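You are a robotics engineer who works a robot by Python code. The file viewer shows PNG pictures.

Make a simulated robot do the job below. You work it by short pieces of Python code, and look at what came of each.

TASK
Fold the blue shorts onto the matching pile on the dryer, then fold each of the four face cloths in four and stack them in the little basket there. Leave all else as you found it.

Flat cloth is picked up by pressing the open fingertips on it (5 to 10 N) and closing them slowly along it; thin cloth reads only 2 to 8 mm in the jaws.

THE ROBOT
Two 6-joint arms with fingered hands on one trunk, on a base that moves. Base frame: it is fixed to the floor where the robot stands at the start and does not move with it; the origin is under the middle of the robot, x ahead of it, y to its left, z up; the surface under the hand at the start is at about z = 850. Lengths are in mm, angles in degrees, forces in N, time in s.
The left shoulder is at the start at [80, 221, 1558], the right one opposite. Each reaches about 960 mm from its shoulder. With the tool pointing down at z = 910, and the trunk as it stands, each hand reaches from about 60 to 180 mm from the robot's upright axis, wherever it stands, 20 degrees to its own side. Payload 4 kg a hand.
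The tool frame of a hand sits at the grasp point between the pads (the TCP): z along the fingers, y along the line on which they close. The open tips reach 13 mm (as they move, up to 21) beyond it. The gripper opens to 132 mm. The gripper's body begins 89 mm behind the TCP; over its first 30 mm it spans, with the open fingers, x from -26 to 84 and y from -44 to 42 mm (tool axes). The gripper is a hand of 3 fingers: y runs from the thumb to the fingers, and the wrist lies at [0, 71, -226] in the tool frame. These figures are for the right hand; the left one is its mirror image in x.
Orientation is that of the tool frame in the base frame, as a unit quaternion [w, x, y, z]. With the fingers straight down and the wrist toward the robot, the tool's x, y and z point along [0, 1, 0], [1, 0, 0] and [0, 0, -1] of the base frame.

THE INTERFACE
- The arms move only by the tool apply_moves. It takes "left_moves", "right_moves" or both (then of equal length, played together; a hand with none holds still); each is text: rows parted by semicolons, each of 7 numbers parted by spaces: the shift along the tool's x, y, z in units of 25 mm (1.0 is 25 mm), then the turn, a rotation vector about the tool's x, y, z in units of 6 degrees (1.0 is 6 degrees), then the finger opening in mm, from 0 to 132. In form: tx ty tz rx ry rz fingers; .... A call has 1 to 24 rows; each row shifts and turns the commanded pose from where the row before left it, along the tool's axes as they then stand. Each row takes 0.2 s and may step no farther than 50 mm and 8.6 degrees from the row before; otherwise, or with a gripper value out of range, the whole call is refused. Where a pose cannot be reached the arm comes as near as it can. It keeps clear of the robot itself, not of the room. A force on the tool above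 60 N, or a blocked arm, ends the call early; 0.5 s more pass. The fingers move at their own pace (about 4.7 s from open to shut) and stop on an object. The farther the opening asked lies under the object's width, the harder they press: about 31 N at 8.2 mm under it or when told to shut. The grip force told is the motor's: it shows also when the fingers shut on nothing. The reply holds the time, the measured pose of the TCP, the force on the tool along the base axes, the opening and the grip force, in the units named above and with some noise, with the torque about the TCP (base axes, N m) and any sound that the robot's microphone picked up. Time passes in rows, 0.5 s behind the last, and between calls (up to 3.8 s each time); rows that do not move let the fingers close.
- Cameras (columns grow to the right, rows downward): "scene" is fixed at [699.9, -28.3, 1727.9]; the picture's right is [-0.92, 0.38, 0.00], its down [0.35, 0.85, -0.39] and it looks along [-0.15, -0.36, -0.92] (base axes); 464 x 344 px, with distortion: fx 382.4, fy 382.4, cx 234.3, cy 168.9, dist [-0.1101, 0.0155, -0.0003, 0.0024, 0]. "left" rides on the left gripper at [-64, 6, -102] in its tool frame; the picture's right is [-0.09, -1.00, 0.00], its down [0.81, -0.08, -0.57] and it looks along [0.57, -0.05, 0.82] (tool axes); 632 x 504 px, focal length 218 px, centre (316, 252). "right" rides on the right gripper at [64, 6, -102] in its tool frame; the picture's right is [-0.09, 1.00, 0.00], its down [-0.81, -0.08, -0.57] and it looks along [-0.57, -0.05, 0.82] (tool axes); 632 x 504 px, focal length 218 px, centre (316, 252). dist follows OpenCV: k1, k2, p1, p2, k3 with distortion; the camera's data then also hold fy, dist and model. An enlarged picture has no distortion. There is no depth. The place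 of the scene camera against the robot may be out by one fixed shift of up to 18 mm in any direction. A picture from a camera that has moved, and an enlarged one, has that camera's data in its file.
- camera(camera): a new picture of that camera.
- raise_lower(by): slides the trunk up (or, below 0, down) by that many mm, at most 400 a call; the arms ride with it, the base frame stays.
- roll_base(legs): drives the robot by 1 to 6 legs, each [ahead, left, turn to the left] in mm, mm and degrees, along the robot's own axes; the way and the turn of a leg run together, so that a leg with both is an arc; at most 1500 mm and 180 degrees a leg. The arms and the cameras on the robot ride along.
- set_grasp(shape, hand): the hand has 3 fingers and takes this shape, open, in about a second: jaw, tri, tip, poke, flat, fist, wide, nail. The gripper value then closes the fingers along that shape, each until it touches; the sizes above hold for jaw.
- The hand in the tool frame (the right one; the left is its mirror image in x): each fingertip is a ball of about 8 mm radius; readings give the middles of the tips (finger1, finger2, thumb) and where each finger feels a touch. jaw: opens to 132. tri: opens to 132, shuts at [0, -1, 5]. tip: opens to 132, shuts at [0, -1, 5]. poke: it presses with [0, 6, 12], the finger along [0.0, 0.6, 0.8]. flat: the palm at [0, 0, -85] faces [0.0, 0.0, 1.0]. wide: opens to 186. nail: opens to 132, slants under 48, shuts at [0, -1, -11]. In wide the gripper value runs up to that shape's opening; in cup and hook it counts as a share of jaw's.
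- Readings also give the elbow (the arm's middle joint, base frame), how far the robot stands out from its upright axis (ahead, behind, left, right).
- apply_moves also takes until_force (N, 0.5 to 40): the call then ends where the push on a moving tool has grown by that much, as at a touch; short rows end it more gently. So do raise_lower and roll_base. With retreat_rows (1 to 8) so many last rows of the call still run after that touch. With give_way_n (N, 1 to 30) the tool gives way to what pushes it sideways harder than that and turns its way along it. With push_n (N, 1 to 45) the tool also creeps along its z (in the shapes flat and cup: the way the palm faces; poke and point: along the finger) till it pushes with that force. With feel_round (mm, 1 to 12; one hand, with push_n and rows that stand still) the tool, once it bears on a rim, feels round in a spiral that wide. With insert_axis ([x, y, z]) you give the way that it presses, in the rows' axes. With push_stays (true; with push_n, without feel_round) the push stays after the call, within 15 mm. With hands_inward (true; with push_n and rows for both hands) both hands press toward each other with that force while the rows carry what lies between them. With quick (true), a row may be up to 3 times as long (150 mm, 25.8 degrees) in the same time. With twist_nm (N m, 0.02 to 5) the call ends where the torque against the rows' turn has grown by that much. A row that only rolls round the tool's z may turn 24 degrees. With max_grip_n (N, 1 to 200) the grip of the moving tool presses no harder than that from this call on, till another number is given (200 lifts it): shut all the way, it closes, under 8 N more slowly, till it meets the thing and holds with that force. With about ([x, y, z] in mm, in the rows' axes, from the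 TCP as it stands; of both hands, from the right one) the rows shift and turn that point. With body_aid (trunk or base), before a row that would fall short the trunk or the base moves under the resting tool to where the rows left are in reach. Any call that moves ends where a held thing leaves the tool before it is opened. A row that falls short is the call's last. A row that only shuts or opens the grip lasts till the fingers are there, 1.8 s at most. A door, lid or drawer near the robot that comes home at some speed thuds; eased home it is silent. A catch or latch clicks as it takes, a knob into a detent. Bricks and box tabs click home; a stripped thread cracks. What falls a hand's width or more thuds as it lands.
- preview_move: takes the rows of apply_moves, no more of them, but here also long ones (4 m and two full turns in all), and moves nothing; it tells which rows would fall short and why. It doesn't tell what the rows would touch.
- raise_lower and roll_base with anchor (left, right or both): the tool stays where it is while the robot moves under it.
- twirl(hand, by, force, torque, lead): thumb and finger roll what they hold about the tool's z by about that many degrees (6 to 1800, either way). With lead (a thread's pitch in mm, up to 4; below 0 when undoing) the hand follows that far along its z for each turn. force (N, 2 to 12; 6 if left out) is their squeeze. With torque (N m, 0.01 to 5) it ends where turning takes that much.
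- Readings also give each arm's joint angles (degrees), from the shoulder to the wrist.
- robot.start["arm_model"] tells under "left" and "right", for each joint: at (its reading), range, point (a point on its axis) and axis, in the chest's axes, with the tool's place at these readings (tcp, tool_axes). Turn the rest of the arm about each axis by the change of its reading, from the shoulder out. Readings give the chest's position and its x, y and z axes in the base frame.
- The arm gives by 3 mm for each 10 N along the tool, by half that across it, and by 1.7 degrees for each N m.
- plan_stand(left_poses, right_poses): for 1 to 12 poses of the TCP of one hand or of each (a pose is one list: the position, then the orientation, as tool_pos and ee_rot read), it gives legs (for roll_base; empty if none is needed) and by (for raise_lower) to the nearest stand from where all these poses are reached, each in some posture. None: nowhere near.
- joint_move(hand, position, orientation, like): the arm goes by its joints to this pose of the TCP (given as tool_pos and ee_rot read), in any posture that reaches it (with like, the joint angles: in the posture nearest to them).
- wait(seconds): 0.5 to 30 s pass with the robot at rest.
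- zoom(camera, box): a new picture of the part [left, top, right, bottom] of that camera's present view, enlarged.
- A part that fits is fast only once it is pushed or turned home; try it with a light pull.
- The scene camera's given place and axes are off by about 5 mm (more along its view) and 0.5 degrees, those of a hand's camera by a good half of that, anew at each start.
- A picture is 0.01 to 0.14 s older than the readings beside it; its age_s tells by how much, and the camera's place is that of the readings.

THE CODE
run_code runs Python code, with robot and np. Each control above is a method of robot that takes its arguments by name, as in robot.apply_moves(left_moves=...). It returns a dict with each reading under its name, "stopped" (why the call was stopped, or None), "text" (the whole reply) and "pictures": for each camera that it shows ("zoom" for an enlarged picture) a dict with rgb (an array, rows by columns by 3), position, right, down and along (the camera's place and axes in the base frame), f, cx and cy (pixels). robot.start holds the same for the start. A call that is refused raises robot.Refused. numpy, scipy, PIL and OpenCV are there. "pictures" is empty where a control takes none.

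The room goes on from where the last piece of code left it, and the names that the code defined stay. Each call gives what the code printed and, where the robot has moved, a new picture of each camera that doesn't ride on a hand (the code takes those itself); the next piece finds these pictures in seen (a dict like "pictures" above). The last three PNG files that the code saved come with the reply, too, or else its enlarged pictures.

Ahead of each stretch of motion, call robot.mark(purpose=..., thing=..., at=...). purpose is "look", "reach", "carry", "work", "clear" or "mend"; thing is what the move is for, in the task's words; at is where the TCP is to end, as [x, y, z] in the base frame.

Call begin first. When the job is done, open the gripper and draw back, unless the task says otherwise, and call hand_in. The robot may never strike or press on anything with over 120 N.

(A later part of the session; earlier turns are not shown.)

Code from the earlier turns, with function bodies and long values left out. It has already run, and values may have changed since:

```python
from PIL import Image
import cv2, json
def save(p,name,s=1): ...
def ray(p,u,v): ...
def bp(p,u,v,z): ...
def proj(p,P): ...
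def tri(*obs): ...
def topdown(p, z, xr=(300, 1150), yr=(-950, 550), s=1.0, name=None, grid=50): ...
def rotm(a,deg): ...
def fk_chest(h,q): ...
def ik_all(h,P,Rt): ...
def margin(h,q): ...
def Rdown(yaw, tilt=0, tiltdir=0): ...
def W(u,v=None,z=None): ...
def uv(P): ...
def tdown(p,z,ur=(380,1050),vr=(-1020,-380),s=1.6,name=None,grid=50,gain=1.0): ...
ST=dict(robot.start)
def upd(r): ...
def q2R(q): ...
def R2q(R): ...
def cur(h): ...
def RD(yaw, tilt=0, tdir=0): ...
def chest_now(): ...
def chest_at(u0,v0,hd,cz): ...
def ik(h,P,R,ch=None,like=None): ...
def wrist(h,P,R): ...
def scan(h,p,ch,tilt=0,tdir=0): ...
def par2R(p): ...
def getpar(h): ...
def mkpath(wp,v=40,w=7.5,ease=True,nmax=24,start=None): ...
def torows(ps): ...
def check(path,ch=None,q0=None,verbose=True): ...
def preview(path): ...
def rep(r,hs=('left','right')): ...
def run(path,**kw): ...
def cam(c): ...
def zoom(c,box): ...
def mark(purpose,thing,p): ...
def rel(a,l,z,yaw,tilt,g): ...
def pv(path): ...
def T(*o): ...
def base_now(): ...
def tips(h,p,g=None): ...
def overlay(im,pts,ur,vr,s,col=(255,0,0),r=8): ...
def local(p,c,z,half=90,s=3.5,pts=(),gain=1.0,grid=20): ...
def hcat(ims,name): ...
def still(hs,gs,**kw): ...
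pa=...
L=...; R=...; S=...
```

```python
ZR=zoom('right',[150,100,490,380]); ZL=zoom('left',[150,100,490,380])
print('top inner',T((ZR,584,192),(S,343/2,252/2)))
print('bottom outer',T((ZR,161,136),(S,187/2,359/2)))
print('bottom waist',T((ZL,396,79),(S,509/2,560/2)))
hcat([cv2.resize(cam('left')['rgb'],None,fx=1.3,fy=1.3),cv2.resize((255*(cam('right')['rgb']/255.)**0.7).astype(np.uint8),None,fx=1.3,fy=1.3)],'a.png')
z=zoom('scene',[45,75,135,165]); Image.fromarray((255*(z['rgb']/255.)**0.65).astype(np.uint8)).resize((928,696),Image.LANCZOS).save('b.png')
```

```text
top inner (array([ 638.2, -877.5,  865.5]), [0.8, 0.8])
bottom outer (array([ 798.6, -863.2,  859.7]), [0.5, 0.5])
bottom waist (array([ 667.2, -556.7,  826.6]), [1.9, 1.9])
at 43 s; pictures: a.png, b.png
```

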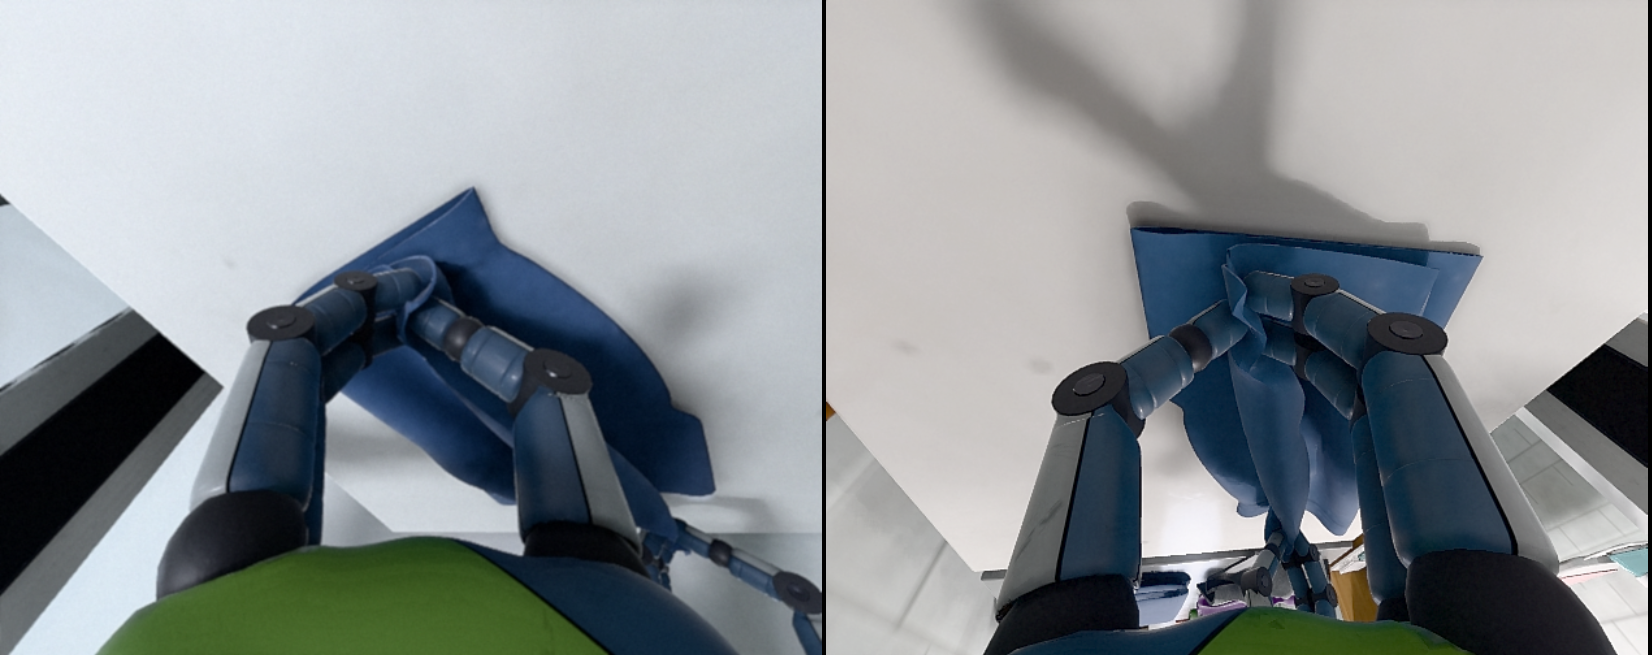

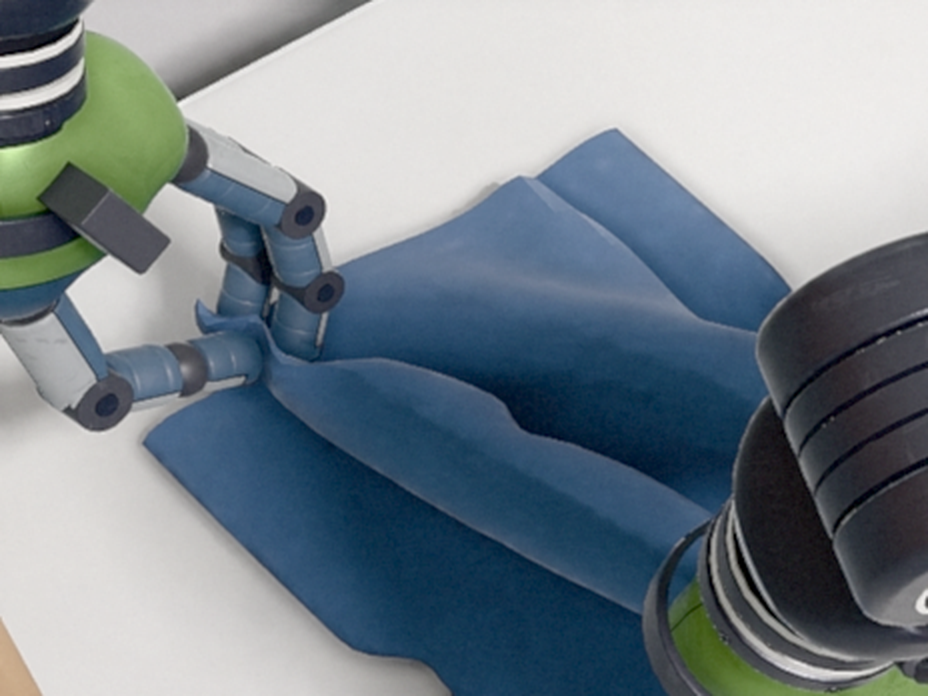

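```python
pa=mkpath({'left':[(636,-578,884,152,-8,0,0)],'right':[(753,-848,885,-160,-10,0,0)]},v=10)
run(pa)
mark('clear','blue shorts',(640,-560,1000))
still(('left','right'),[22])
pa=mkpath({'left':[(655,-565,886,150,-6,0,30),(682,-548,900,145,0,0,34),(660,-545,960,130,4,0,45),(630,-560,1010,112,6,0,60)],
           'right':[(775,-853,887,-158,-5,0,30),(802,-860,902,-155,3,0,34),(760,-880,970,-145,10,0,45),(600,-925,1040,-130,18,0,50)]},v=22,w=5)
check(pa)
if pv(pa):
    run(pa)
    S=zoom('scene',[10,20,230,240]); L=cam('left');R=cam('right')
    hcat([L['rgb'],R['rgb']],'b.png')
    kw=dict(ur=(480,860),vr=(-930,-500),s=1.5,gain=1.3)
    hcat([tdown(p,862,**kw) for p in (S,L,R)],'a.png')
```

```text
t 44.1 stopped: None chest 1453.6
  left [ 636.3 -578.5  883.6  152.1   -7.9    0.3] w 8.6 gf 30.9 F [ 1.  -2.8  0.2]
  right [ 753.8 -847.9  884.5 -160.2   -9.8    0.1] w 10.4 gf 30.9 F [-1.6  2.8  0.5]
   > left joints allow a turn about the tool's z of: [100.0, -10.0]
   > right joints allow a turn about the tool's z of: [0.0, -50.0]
   > stops so far: 1
t 45.4 stopped: None chest 1453.6
  left [ 636.  -578.1  883.4  152.    -7.9    0.3] w 22.4 gf 0.2 F [-0.  -0.1  0.3]
  right [ 754.2 -848.8  884.9 -160.2   -9.6   -0.1] w 23.2 gf 0.0 F [-0.1  0.2  0.7]
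   > left_mean force: [0.34, -1.04, 0.57]
   > right_mean force: [-0.96, 1.03, 0.58]
   > left joints allow a turn about the tool's z of: [100.0, -10.0]
   > right joints allow a turn about the tool's z of: [0.0, -50.0]
   > stops so far: 1
left 18 rows, max [20.3  4.5] margins [13, 17, 21, 27, 31, 34, 36, 36, 34, 31, 29, 27, 25, 24, 23, 22, 21, 21] jump 5 end q [ -2.  15.   0. 104.  36. -93. 122.]
right 18 rows, max [20.4  4.5] margins [11, 14, 18, 22, 25, 27, 29, 31, 33, 35, 37, 39, 39, 37, 33, 29, 26, 25] jump 8 end q [ 10.   3.   0. 121.  36. -83. 125.]
preview: every row is in reach
t 49.5 stopped: None chest 1453.6
  left [ 630.2 -559.7 1009.9  112.1    5.9   -0.1] w 59.2 gf 0.1 F [ 0.   0.1 -0.4]
  right [ 600.1 -925.7 1040.9 -129.9   17.7    0.2] w 48.8 gf 0.1 F [-0.1  0.6  0.2]
   > left joints allow a turn about the tool's z of: [30.0, -50.0]
   > right joints allow a turn about the tool's z of: [40.0, -50.0]
   > stops so far: 1
at 50 s; pictures: scene, b.png, a.png
```

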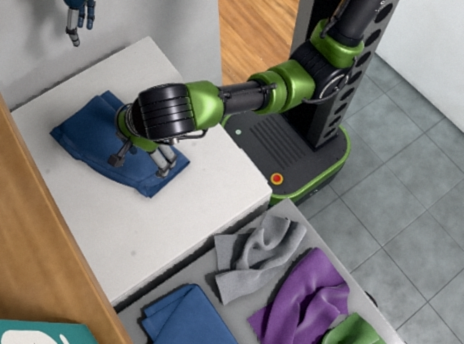

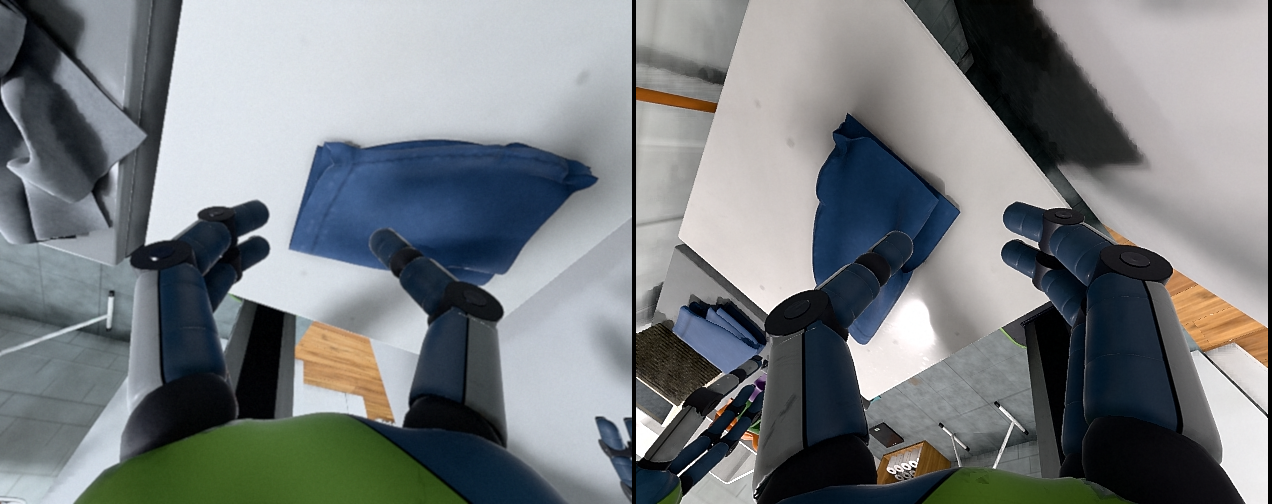

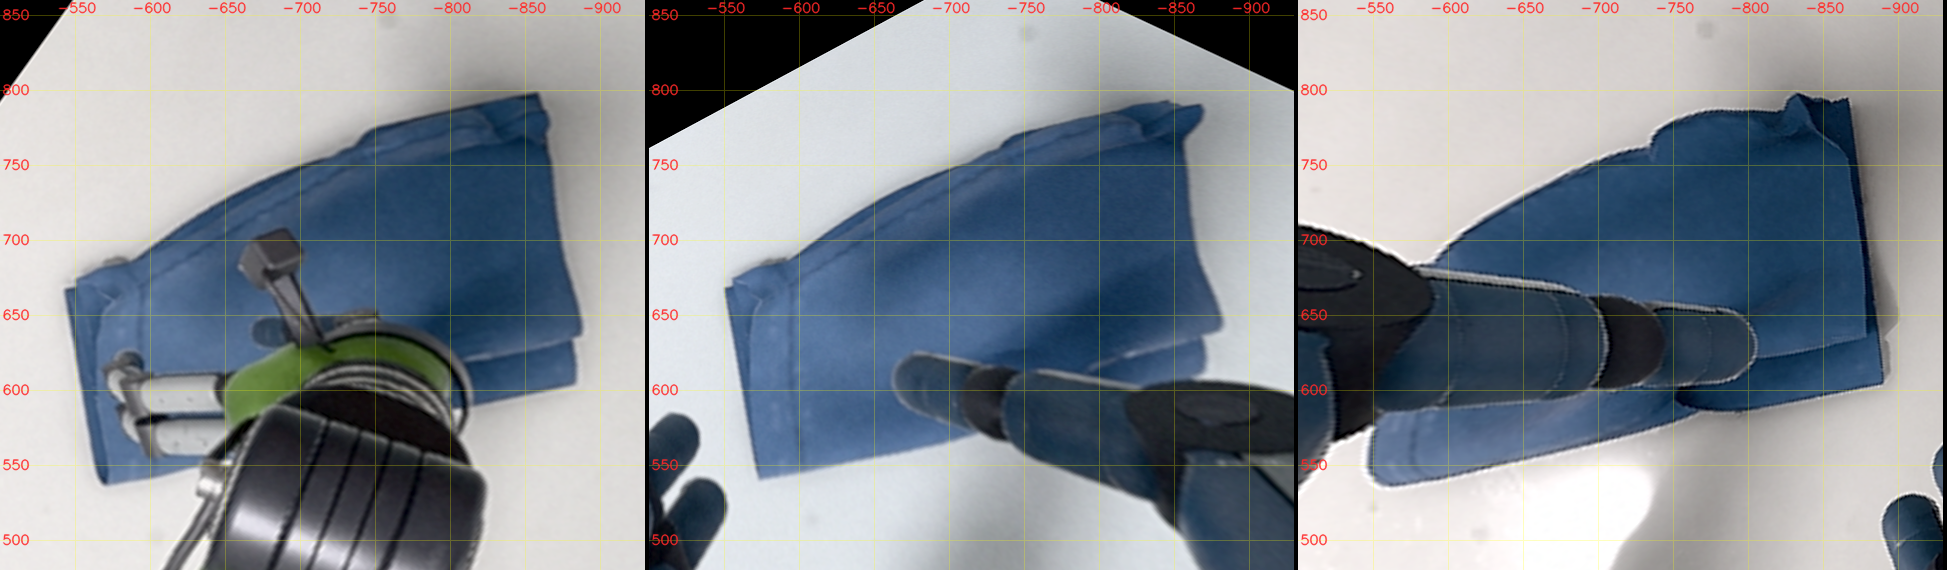

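```python
def g(im,k=0.65): return (255*(im/255.)**k).astype(np.uint8)
a=zoom('right',[160,90,360,250]); b=zoom('right',[200,200,350,360]); c=zoom('left',[430,130,620,300]); d=zoom('scene',[45,80,135,160])
hcat([g(a['rgb']),g(b['rgb'])],'a.png'); hcat([g(c['rgb']),cv2.resize(g(d['rgb']),None,fx=1.45,fy=1.45)],'b.png')
```

```text
at 50 s; pictures: a.png, b.png
```

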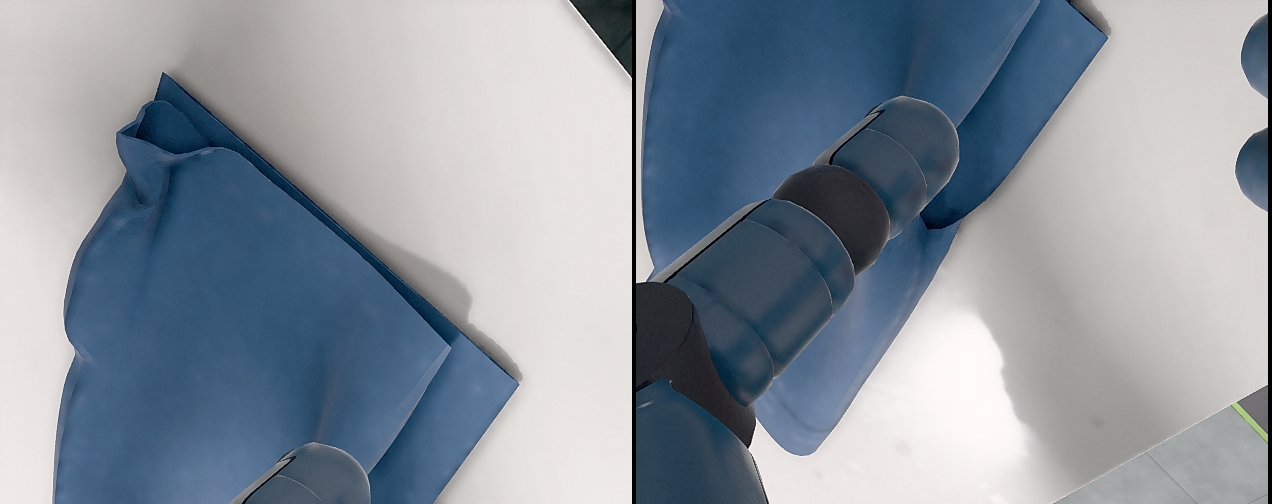

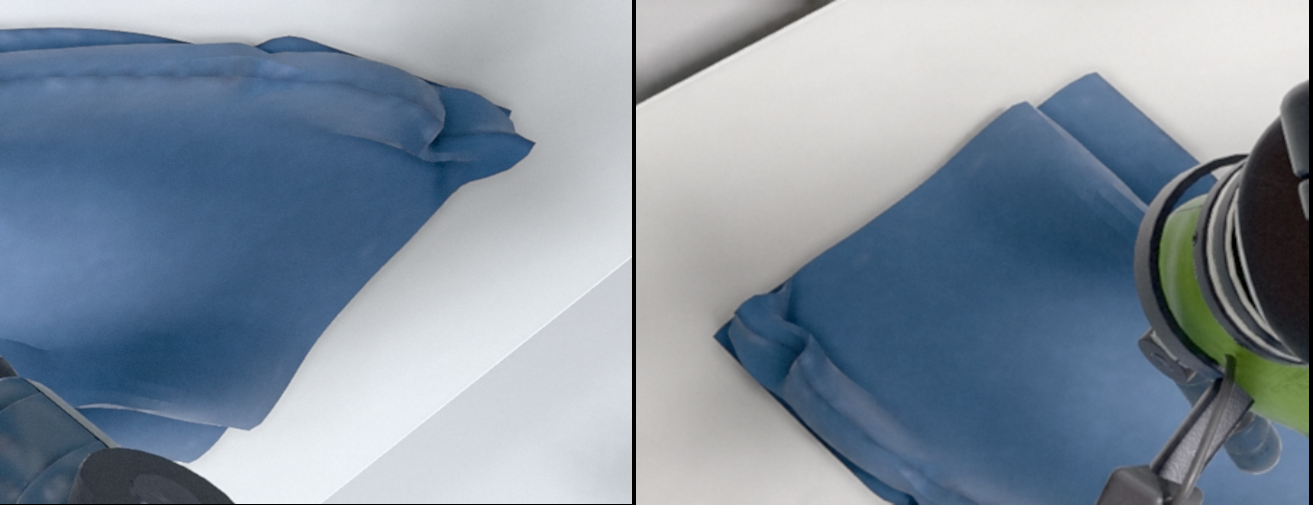

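```python
a=zoom('right',[270,170,335,235]); c=zoom('left',[440,240,530,300]); d=zoom('scene',[85,82,125,122])
hcat([g(a['rgb'],.55),g(c['rgb'],.6),cv2.resize(g(d['rgb'],.6),None,fx=1.45,fy=1.45)],'a.png')
```

```text
at 50 s; pictures: a.png
```

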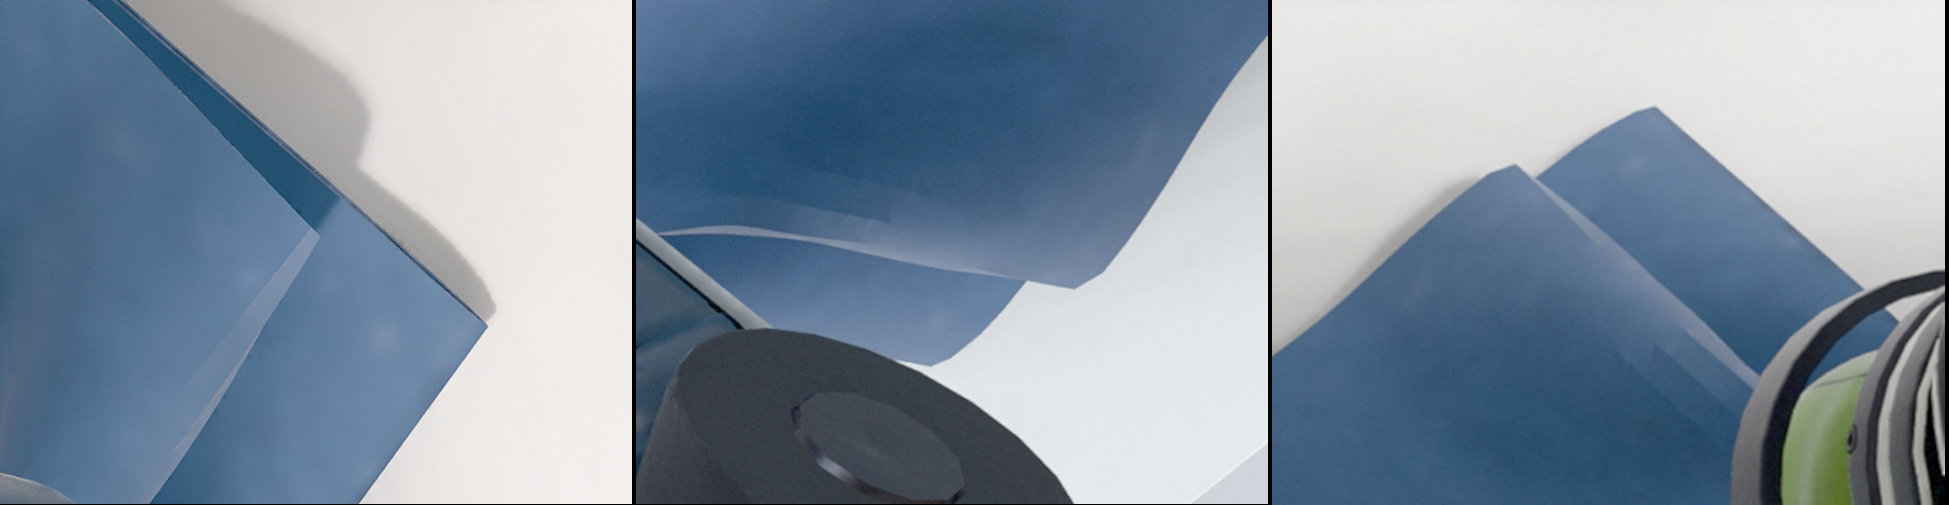

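```python
def qm(h,p,ch):
    q=ik(h,W(p[:3]),par2R(p),ch); return (None,-99) if q is None else (q,margin(h,q))
def show(poses,st):
    ch=chest_at(*st); s=str(st)+' '
    for h,p in poses:
        q,m=qm(h,p,ch); s+=' %s:%d'%(h[0],m)+('' if q is None else '(e%d)'%q[3])
    print(s)
for cz in (1453,1410,1370):
  for tr in (0,8,15):
    print('tr',tr,end=' ')
    show([('left',(618,-737,872,96,tr+12,0)),('right',(738,-723,872,-83,tr,0)),('right',(738,-723,872,-70,tr,0)),
          ('left',(600,-690,1000,55,35,-8)),('right',(690,-770,1000,-112,25,5)),
          ('left',(650,-660,1090,0,50,-12)),('right',(650,-781,1090,-168,50,8))],(52,-700,0,cz))
print('pile')
for cz in (1453,1410,1370):
  for v0 in (-200,-120,-50):
    show([('left',(875,-168,1045,0,55,-12)),('right',(875,-289,1045,-168,55,8)),('left',(712,-168,905,0,38,-12)),('right',(712,-289,905,-168,38,8))],(35,v0,0,cz))
```

```text
tr 0 (52, -700, 0, 1453)  l:48(e81) r:15(e17) r:-99 l:21(e111) r:46(e100) l:-1(e115) r:6(e121)
tr 8 (52, -700, 0, 1453)  l:55(e85) r:40(e43) r:33(e35) l:21(e111) r:46(e100) l:-1(e115) r:6(e121)
tr 15 (52, -700, 0, 1453)  l:58(e88) r:43(e53) r:36(e48) l:21(e111) r:46(e100) l:-1(e115) r:6(e121)
tr 0 (52, -700, 0, 1410)  l:42(e88) r:32(e39) r:25(e27) l:15(e115) r:41(e105) l:-7(e118) r:2(e126)
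tr 8 (52, -700, 0, 1410)  l:49(e92) r:33(e54) r:27(e48) l:15(e115) r:41(e105) l:-7(e118) r:2(e126)
tr 15 (52, -700, 0, 1410)  l:51(e95) r:37(e62) r:30(e58) l:15(e115) r:41(e105) l:-7(e118) r:2(e126)
tr 0 (52, -700, 0, 1370)  l:36(e93) r:26(e49) r:20(e41) l:10(e119) r:36(e108) l:-14(e120) r:0(e130)
tr 8 (52, -700, 0, 1370)  l:43(e97) r:28(e61) r:21(e56) l:10(e119) r:36(e108) l:-14(e120) r:0(e130)
tr 15 (52, -700, 0, 1370)  l:46(e100) r:32(e69) r:24(e65) l:10(e119) r:36(e108) l:-14(e120) r:0(e130)
pile
(35, -200, 0, 1453)  l:32(e54) r:0(e66) l:20(e71) r:-4(e83)
(35, -120, 0, 1453)  l:38(e44) r:63(e69) l:24(e63) r:39(e85)
(35, -50, 0, 1453)  l:19(e21) r:66(e68) l:30(e52) r:57(e84)
(35, -200, 0, 1410)  l:26(e60) r:4(e73) l:13(e77) r:-5(e90)
(35, -120, 0, 1410)  l:31(e50) r:53(e75) l:17(e70) r:23(e92)
(35, -50, 0, 1410)  l:33(e35) r:66(e75) l:22(e60) r:43(e91)
(35, -200, 0, 1370)  l:21(e64) r:-1(e79) l:7(e82) r:-6(e97)
(35, -120, 0, 1370)  l:26(e55) r:32(e81) l:11(e75) r:16(e99)
(35, -50, 0, 1370)  l:33(e41) r:48(e80) l:16(e66) r:33(e98)
at 50 s; pictures: none, as the robot has not moved
```

```python
def pair(c,phi,d,dl,dr,tl,tr,sl,sr,g=None):
    e=np.array([np.cos(np.radians(phi)),np.sin(np.radians(phi))])
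    l=(c[0]-e[0]*d/2,c[1]-e[1]*d/2,c[2],phi+90+dl,tl+sl*e[0],sl*e[1],g)
    r=(c[0]+e[0]*d/2,c[1]+e[1]*d/2,c[2],phi-90+dr,tr-sr*e[0],-sr*e[1],g)
    return l,r
def pairs(lst): 
    return {'left':[a for a,b in lst],'right':[b for a,b in lst]}
D=121
g0=pair((678,-730,872),6.5,D,0,8,8,8,10,0,0)
lift=pairs([pair((672,-732,900),4,D,0,8,10,10,10,0),pair((650,-750,1010),-30,D,0,10,28,24,10,4),pair((680,-808,1090),-90,D,3,16,55,48,10,12)])
start={'left':g0[0],'right':g0[1]}
ch=chest_at(52,-700,0,1453)
q0={h:ik(h,W(start[h][:3]),par2R(start[h]),ch) for h in start}
pa=mkpath(lift,v=25,w=6,start=start); q1=check(pa,ch,q0)
st2={h:pa[h][-1]+np.array([-17,580,0,0,0,0,0]) for h in pa}
lay=pairs([pair((800,-228,1075),-90,D,3,16,55,50,10,12),pair((872,-228,1040),-90,D,3,16,55,50,10,12),pair((790,-228,965),-90,D,3,16,46,44,10,12),pair((712,-228,905),-90,D,3,16,38,38,10,12)])
pb=mkpath(lay,v=25,w=6,start=st2); q2=check(pb,chest_at(35,-120,0,1453),q1)
for h in pb: print(h,[uv(wrist(h,W(p[:3]),par2R(p))).round().tolist() for p in pb[h][::3]])
print(g0)
```

```text
left 21 rows, max [22.5  5.7] margins [52, 50, 46, 42, 39, 35, 32, 29, 26, 23, 20, 18, 15, 13, 12, 10, 9, 9, 8, 8, 9] jump 5 end q [ -29.   19.    0.  105.    3. -106.   29.]
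right 21 rows, max [23.6  5.7] margins [35, 33, 32, 31, 32, 33, 35, 37, 39, 42, 42, 39, 36, 34, 32, 30, 29, 28, 26, 25, 24] jump 10 end q [  1.  -5.   0. 119.  34. -29. 148.]
left 20 rows, max [23.7  2.1] margins [9, 10, 12, 14, 17, 20, 23, 27, 31, 37, 39, 37, 34, 32, 30, 28, 27, 26, 25, 24] jump 10 end q [-24.  29.   0.  63.  11. -90.  23.]
right 20 rows, max [23.7  1.5] margins [24, 25, 27, 29, 32, 35, 39, 45, 53, 66, 66, 69, 67, 63, 61, 60, 59, 57, 57, 56] jump 13 end q [  1.   4.   0.  84.  64. -19. 115.]
left [[520.0, -125.0, 1274.0], [570.0, -125.0, 1272.0], [640.0, -125.0, 1262.0], [708.0, -125.0, 1242.0], [712.0, -125.0, 1198.0], [677.0, -124.0, 1169.0], [643.0, -124.0, 1135.0]]
right [[452.0, -344.0, 1183.0], [500.0, -343.0, 1177.0], [569.0, -343.0, 1164.0], [637.0, -343.0, 1144.0], [635.0, -344.0, 1100.0], [586.0, -345.0, 1072.0], [539.0, -346.0, 1043.0]]
((np.float64(617.8889027315664), np.float64(-736.8487944329584), 872, 96.5, np.float64(17.935718556765874), np.float64(1.1320321376790672), 0), (np.float64(738.1110972684336), np.float64(-723.1512055670416), 872, -75.5, np.float64(8.0), np.float64(0.0), 0))
at 50 s; pictures: none, as the robot has not moved
```

```python
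from scipy.optimize import brentq
def level(h,p,dz=0):
    """roll about the pinch's cross axis so the thumb is as low as the lower finger (+dz)"""
    p=np.array(p,float); e=np.array([np.cos(np.radians(p[3])),np.sin(np.radians(p[3]))])
    def f(a):
        q=p.copy(); q[4:6]+=a*e; t=tips(h,q); return t[2][2]-min(t[0][2],t[1][2])-dz
    a=brentq(f,-30,30); p[4:6]+=a*e; return p
gl=level('left',(617,-737,880,96.5,16,1.8,76)); gr=level('right',(738,-723,880,-77,7,1.6,76))
print(gl.round(1),[uv(t).round() for t in tips('left',gl)]);print(gr.round(1),[uv(t).round() for t in tips('right',gr)])
up=np.array([0,0,1,0,0,0,0])
pa=mkpath({'left':[(612,-690,975,101,14,3,72),tuple(gl+up*25)],'right':[(715,-770,985,-92,14,2,70),tuple(gr+up*25)]},v=28,w=6)
check(pa); ok=pv(pa)
kw=dict(ur=(480,860),vr=(-930,-500),s=1.8,gain=1.3)
im=tdown(L,862,**kw); overlay(im,tips('left',gl)+tips('right',gr),kw['ur'],kw['vr'],1.8); hcat([im],'a.png')
```

```text
[ 617.  -737.   880.    96.5   15.7    4.5   76. ] [array([ 601., -692.,  874.]), array([ 624., -690.,  881.]), array([ 624., -782.,  874.])]
[ 738.  -723.   880.   -77.     7.3    0.1   76. ] [array([ 761., -765.,  878.]), array([ 737., -771.,  875.]), array([ 728., -678.,  875.])]
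left 13 rows, max [24.3  1.9] margins [22, 23, 24, 25, 27, 29, 31, 33, 35, 38, 42, 44, 45] jump 4 end q [-26.  13.   0.  87.  25. -69. 114.]
right 13 rows, max [26.9  5.6] margins [27, 29, 30, 29, 29, 29, 28, 28, 28, 29, 30, 31, 32] jump 10 end q [-12.  40.   0.  46.  39. -82.  82.]
preview: every row is in reach
at 50 s; pictures: scene, a.png
```

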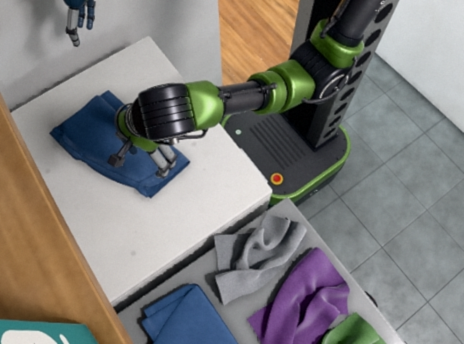

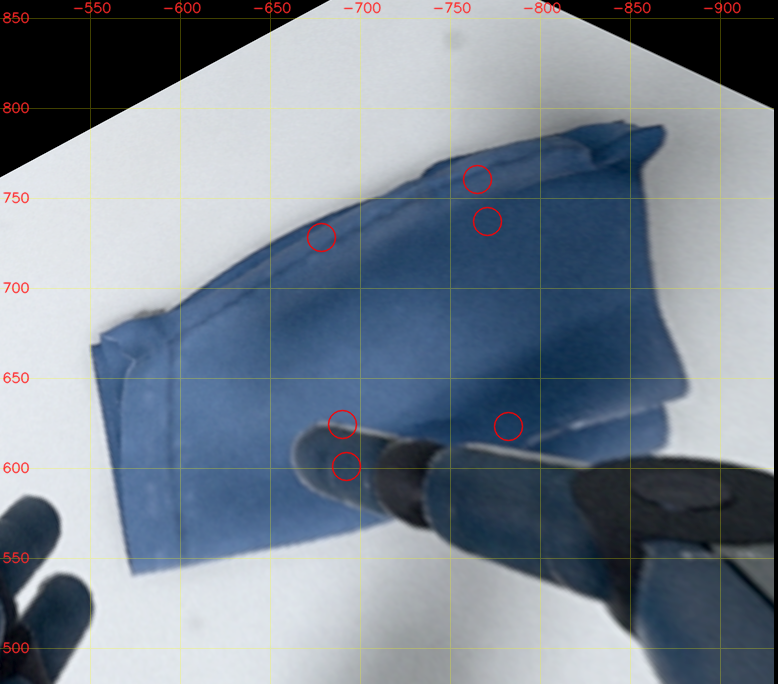

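```python
gr[0]=734
mark('reach','blue shorts',gl)
pa=mkpath({'left':[(612,-690,975,101,14,3,72),tuple(gl+up*30),tuple(gl+up*4)],'right':[(712,-770,985,-92,14,2,70),tuple(gr+up*30),tuple(gr+up*4)]},v=28,w=6)
if pv(pa):
    r=run(pa)
    r=still(('left','right'),[76]*7,push_n=8)
    hcat([g(cam('left')['rgb'],.8),g(cam('right')['rgb'],.8)],'b.png')
```

```text
preview: every row is in reach
t 52.9 stopped: None chest 1453.6
  left [ 616.8 -736.8  883.8   96.4   15.7    4.7] w 75.6 gf 0.1 F [-0.8  0.3 -0.2]
  right [ 734.7 -723.1  883.3  -76.7    7.3    0. ] w 75.0 gf 0.1 F [-0.2  0.4  0.6]
   > left joints allow a turn about the tool's z of: [70.0, -40.0]
   > right joints allow a turn about the tool's z of: [60.0, -30.0]
   > stops so far: 1
t 54.6 stopped: None chest 1453.8
  left [ 620.9 -735.8  868.7   96.4   15.8    4.4] w 74.4 gf 0.0 F [-0.7  1.1  4.3]
  right [ 736.3 -722.7  867.5  -76.7    7.5    0. ] w 75.2 gf 0.0 F [-0.3  0.1  6. ]
   > left_mean force: [-0.33, 0.07, 0.9]
   > right_mean force: [-0.21, 0.3, 1.24]
   > left joints allow a turn about the tool's z of: [70.0, -40.0]
   > right joints allow a turn about the tool's z of: [70.0, -10.0]
   > stops so far: 1
at 55 s; pictures: scene, b.png
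```

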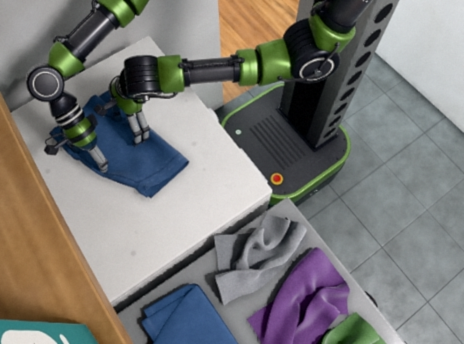

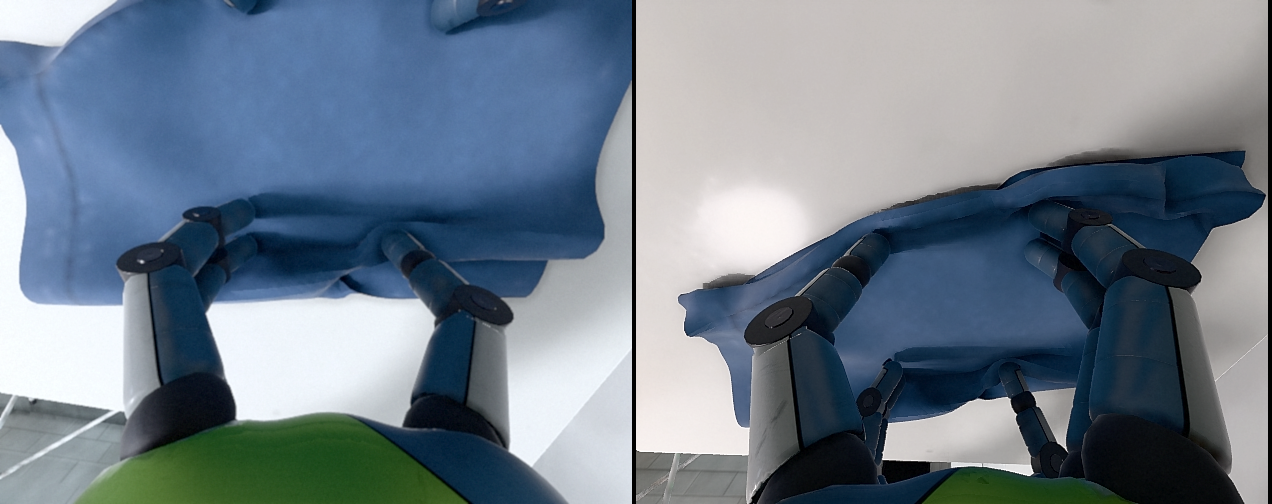

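```python
r=still(('left','right'),[76,76]+list(range(70,-1,-7))+[0],push_n=8,max_grip_n=20)
hcat([g(cam('left')['rgb'],.8),g(cam('right')['rgb'],.8)],'b.png')
save(zoom('scene',[30,50,210,220]),'c.png',2)
```

```text
t 60.5 stopped: None chest 1453.7
  left [ 622.9 -735.3  866.6   96.4   15.7    4.7] w 17.4 gf 19.8 F [-0.1 -0.1  7.5]
  right [ 737.8 -722.4  865.1  -76.6    7.4    0. ] w 15.6 gf 20.0 F [-0.8  0.5  7.5]
   > left_mean force: [0.12, 0.59, 7.46]
   > right_mean force: [-0.41, -0.28, 7.07]
   > left joints allow a turn about the tool's z of: [70.0, -40.0]
   > right joints allow a turn about the tool's z of: [70.0, -10.0]
   > stops so far: 1
at 61 s; pictures: scene, b.png, c.png
```

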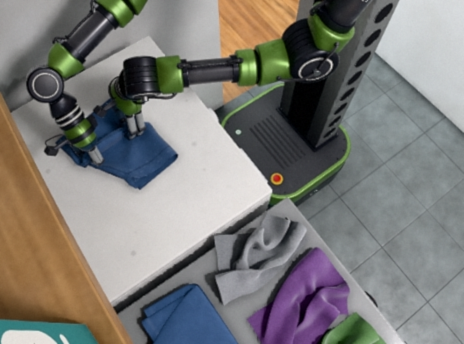

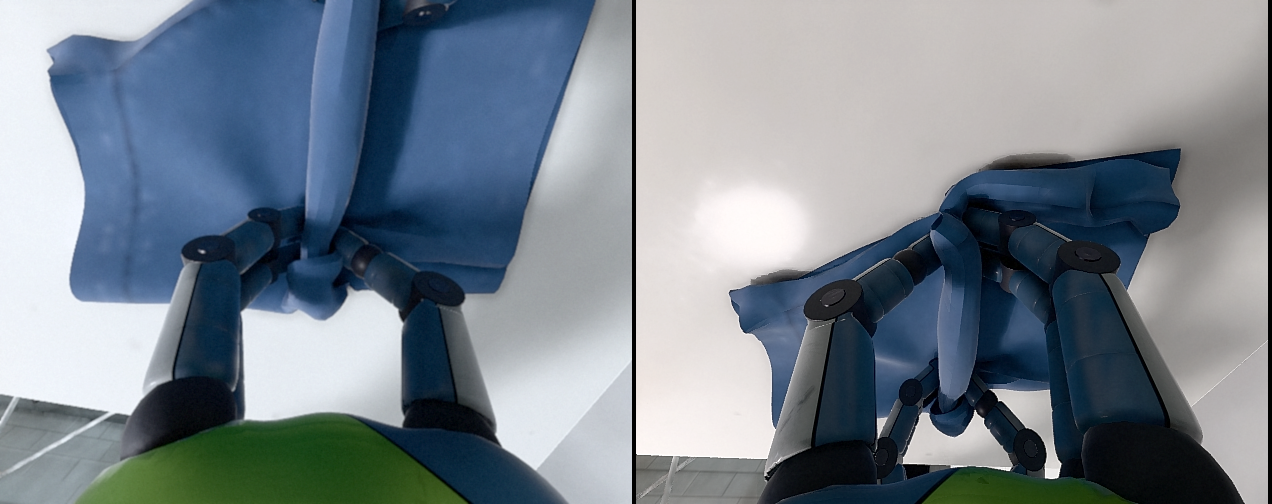

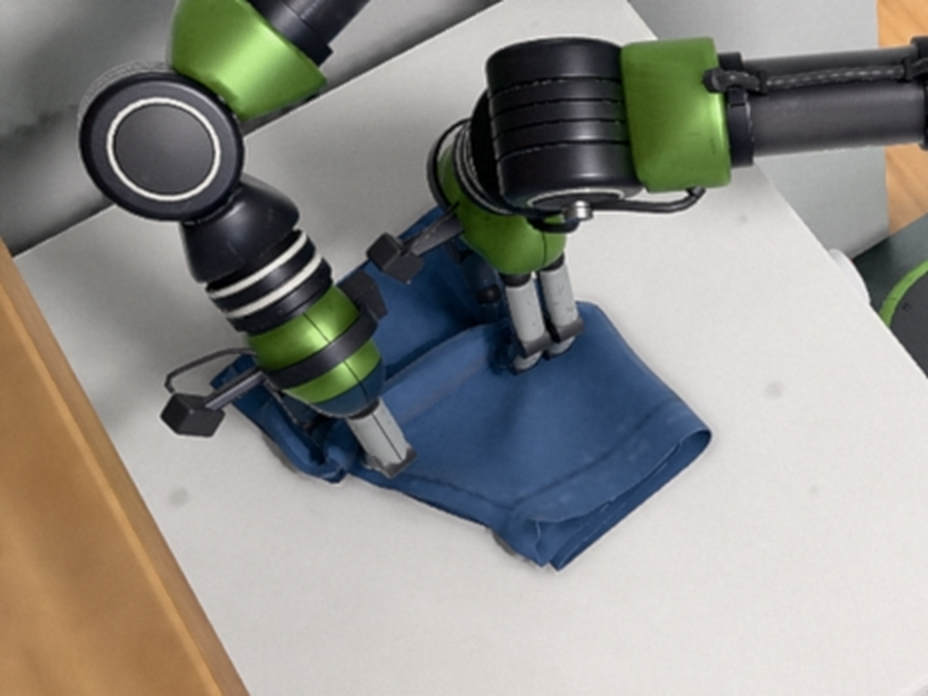

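```python
mark('carry','blue shorts',(712,-168,905))
D=116
pa=mkpath(pairs([pair((677,-730,900),5,D,0,7,8,8,9,0),pair((662,-740,975),-8,D,0,8,18,16,10,2)]),v=20,w=5)
check(pa)
if pv(pa):
    run(pa)
    hcat([g(cam('left')['rgb'],.8),g(cam('right')['rgb'],.8)],'b.png')
    save(zoom('scene',[30,30,230,220]),'c.png',2)
```

```text
left 8 rows, max [18.6  4.7] margins [50, 49, 47, 44, 42, 40, 39, 38] jump 4 end q [-25.   8.   0. 104.  29. -77.  99.]
right 8 rows, max [19.2  3.7] margins [33, 36, 33, 31, 29, 29, 30, 30] jump 8 end q [-10.  27.   0.  78.  37. -85.  99.]
preview: every row is in reach
t 62.7 stopped: None chest 1453.6
  left [ 604.  -731.2  970.9   81.8   28.    -1.5] w 15.2 gf 19.9 F [ 2.3 -0.1 -2.5]
  right [ 717.8 -748.9  972.   -90.4   13.8    0.5] w 11.0 gf 20.0 F [-1.4  0.6  0.2]
   > left joints allow a turn about the tool's z of: [60.0, -60.0]
   > right joints allow a turn about the tool's z of: [60.0, -60.0]
   > stops so far: 1
at 63 s; pictures: scene, b.png, c.png
```

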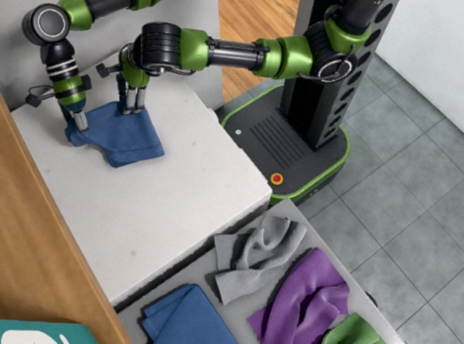

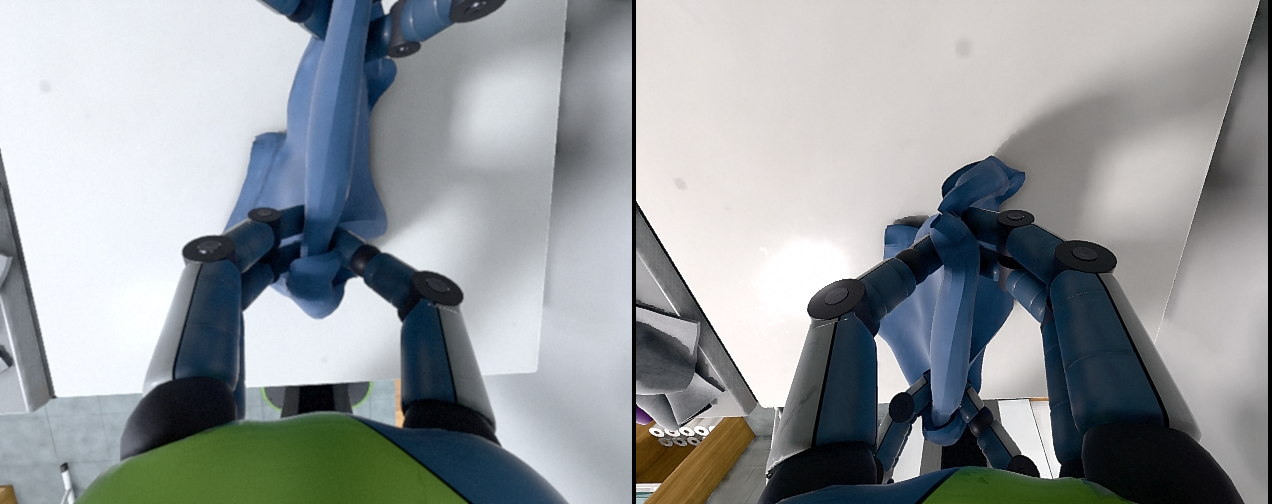

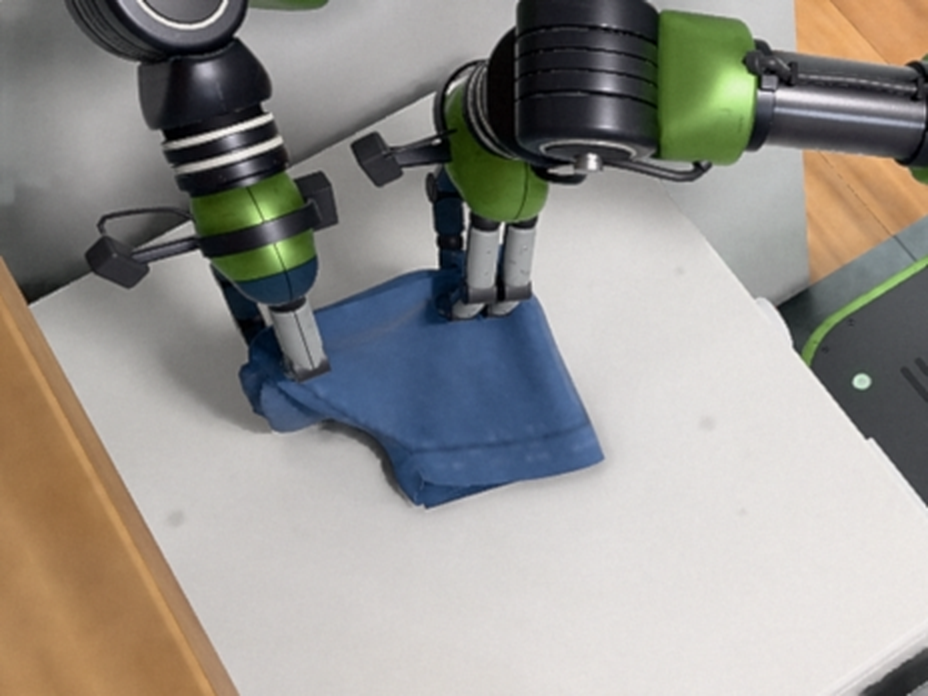

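```python
pa=mkpath(pairs([pair((655,-760,1040),-38,D,1,11,32,28,10,5),pair((680,-808,1085),-90,D,3,16,52,46,9,10)]),v=25,w=6)
check(pa)
if pv(pa):
    run(pa)
    L=cam('left');R=cam('right')
    hcat([g(L['rgb'],.8),g(R['rgb'],.8)],'b.png')
    S=zoom('scene',[0,0,200,150]);Image.fromarray(g(S['rgb'],.75)).resize((928,696),Image.LANCZOS).save('c.png')
```

```text
left 16 rows, max [15.3  5.9] margins [37, 35, 31, 28, 24, 21, 18, 16, 13, 11, 9, 8, 7, 6, 6, 6] jump 5 end q [ -29.   22.    0.  102.    4. -108.   30.]
right 16 rows, max [17.8  5.9] margins [30, 32, 33, 36, 38, 42, 40, 38, 35, 33, 31, 30, 28, 24, 21, 19] jump 5 end q [ -0.  -3.   0. 118.  28. -31. 152.]
preview: every row is in reach
t 66.6 stopped: None chest 1453.6
  left [ 680.7 -750.8 1084.6    3.1   51.9   -9. ] w 13.6 gf 20.1 F [ 0.2 -2.8 -3. ]
  right [ 681.1 -865.8 1084.4 -163.9   46.1    9.9] w 10.6 gf 19.9 F [-0.4  2.9 -0.8]
   > left joints allow a turn about the tool's z of: [200.0, -130.0]
   > right joints allow a turn about the tool's z of: [10.0, -130.0]
   > stops so far: 1
at 67 s; pictures: scene, b.png, c.png
```

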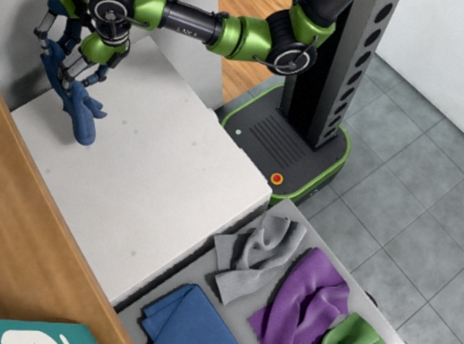

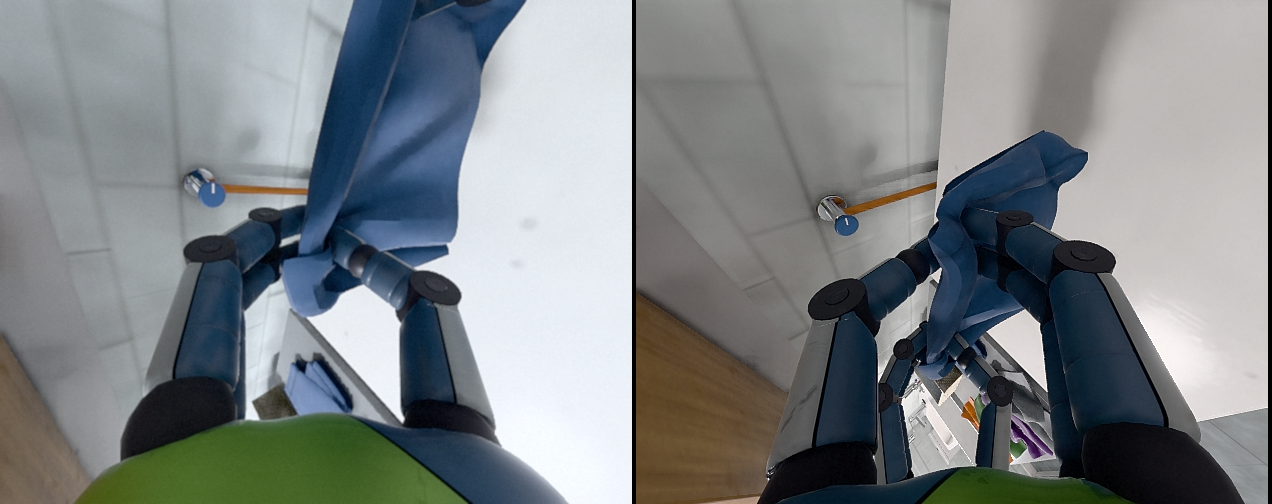

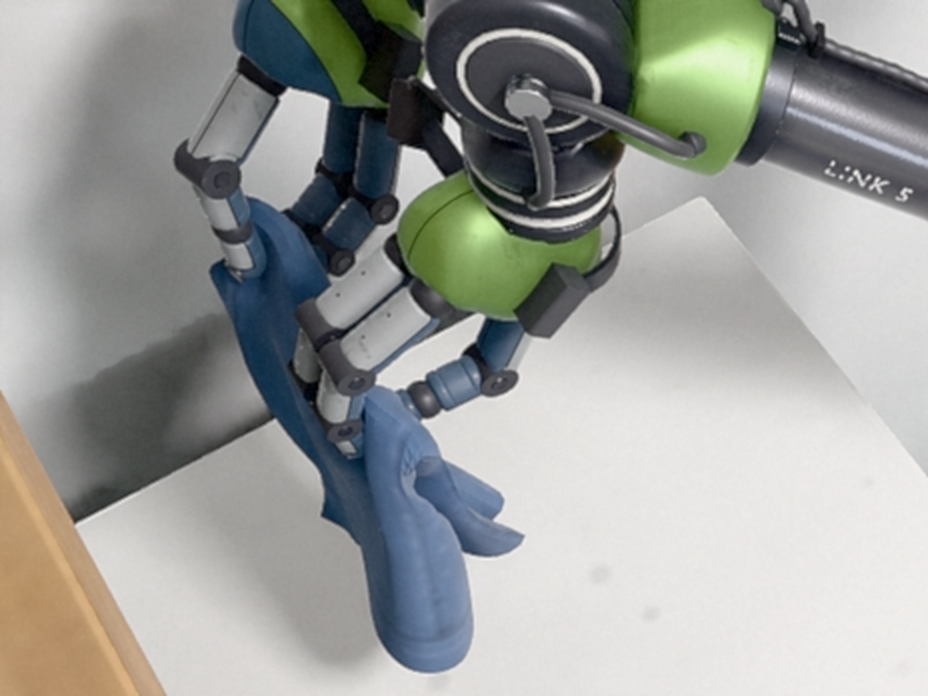

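```python
a=zoom('left',[260,100,520,330]); b=zoom('right',[270,110,490,390])
hcat([g(a['rgb'],.75),g(b['rgb'],.6)],'a.png')
def epi(p,u,v,p2,zs):
    return [(z,proj(p2,bp(p,u,v,z)).round().tolist(),uv(bp(p,u,v,z)).round().tolist()) for z in zs]
for px in [(523,537),(503,505),(425,670)]:
    print(px); 
    for e in epi(S,px[0]/2,px[1]/2,a,range(900,1021,20)): print('  ',e)
```

```text
(523, 537)
   (900, [561.0, 220.0], [644.0, -787.0, 900.0])
   (920, [528.0, 254.0], [645.0, -773.0, 920.0])
   (940, [492.0, 290.0], [646.0, -758.0, 940.0])
   (960, [454.0, 329.0], [647.0, -744.0, 960.0])
   (980, [413.0, 370.0], [647.0, -729.0, 980.0])
   (1000, [370.0, 414.0], [648.0, -715.0, 1000.0])
   (1020, [323.0, 462.0], [649.0, -700.0, 1020.0])
(503, 505)
   (900, [604.0, 154.0], [643.0, -814.0, 900.0])
   (920, [568.0, 190.0], [644.0, -799.0, 920.0])
   (940, [530.0, 229.0], [645.0, -784.0, 940.0])
   (960, [490.0, 269.0], [646.0, -768.0, 960.0])
   (980, [447.0, 313.0], [647.0, -753.0, 980.0])
   (1000, [400.0, 360.0], [647.0, -738.0, 1000.0])
   (1020, [351.0, 410.0], [648.0, -723.0, 1020.0])
(425, 670)
   (900, [339.0, 249.0], [731.0, -742.0, 900.0])
   (920, [314.0, 274.0], [730.0, -728.0, 920.0])
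   (940, [287.0, 300.0], [729.0, -715.0, 940.0])
   (960, [259.0, 328.0], [727.0, -701.0, 960.0])
   (980, [228.0, 358.0], [726.0, -688.0, 980.0])
   (1000, [196.0, 390.0], [725.0, -674.0, 1000.0])
   (1020, [162.0, 424.0], [723.0, -661.0, 1020.0])
at 67 s; pictures: a.png
```

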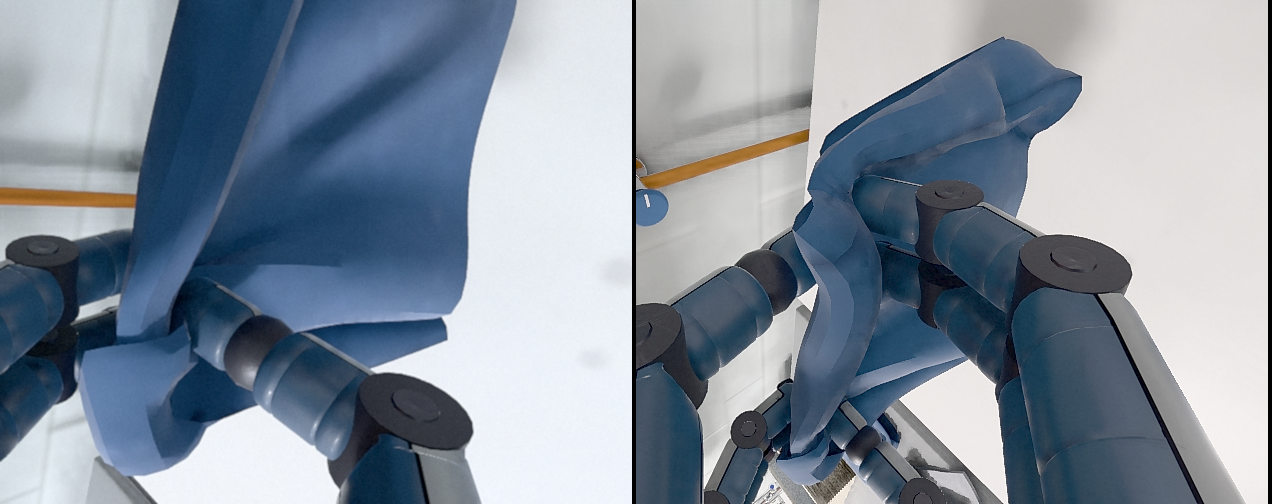

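```python
def drive(u0,v0,hd=0):
    b=base_now(); d=rotm([0,0,1],-b[2])@np.array([u0-b[0],v0-b[1],0])
    legs=[[float(d[0]),float(d[1]),0]]
    if abs(hd-b[2])>1.5: legs.append([0,0,float(hd-b[2])])
    r=robot.roll_base(legs=legs); rep(r); print('base',base_now().round(1)); return r
r=drive(18,-125)
L=cam('left');R=cam('right')
hcat([g(L['rgb'],.8),g(R['rgb'],.8)],'b.png')
```

```text
t 70.7 stopped: None chest 1453.6
  left [ 646.7 -186.7 1084.6    2.9   52.    -9. ] w 13.4 gf 20.0 F [ 0.5 -1.7 -2.3]
  right [ 647.  -301.5 1084.3 -164.    46.1    9.9] w 10.6 gf 19.6 F [-0.6  2.4 -1.1]
   > stops so far: 1
base [  16.5 -134.5    0.5]
at 71 s; pictures: scene, b.png
```

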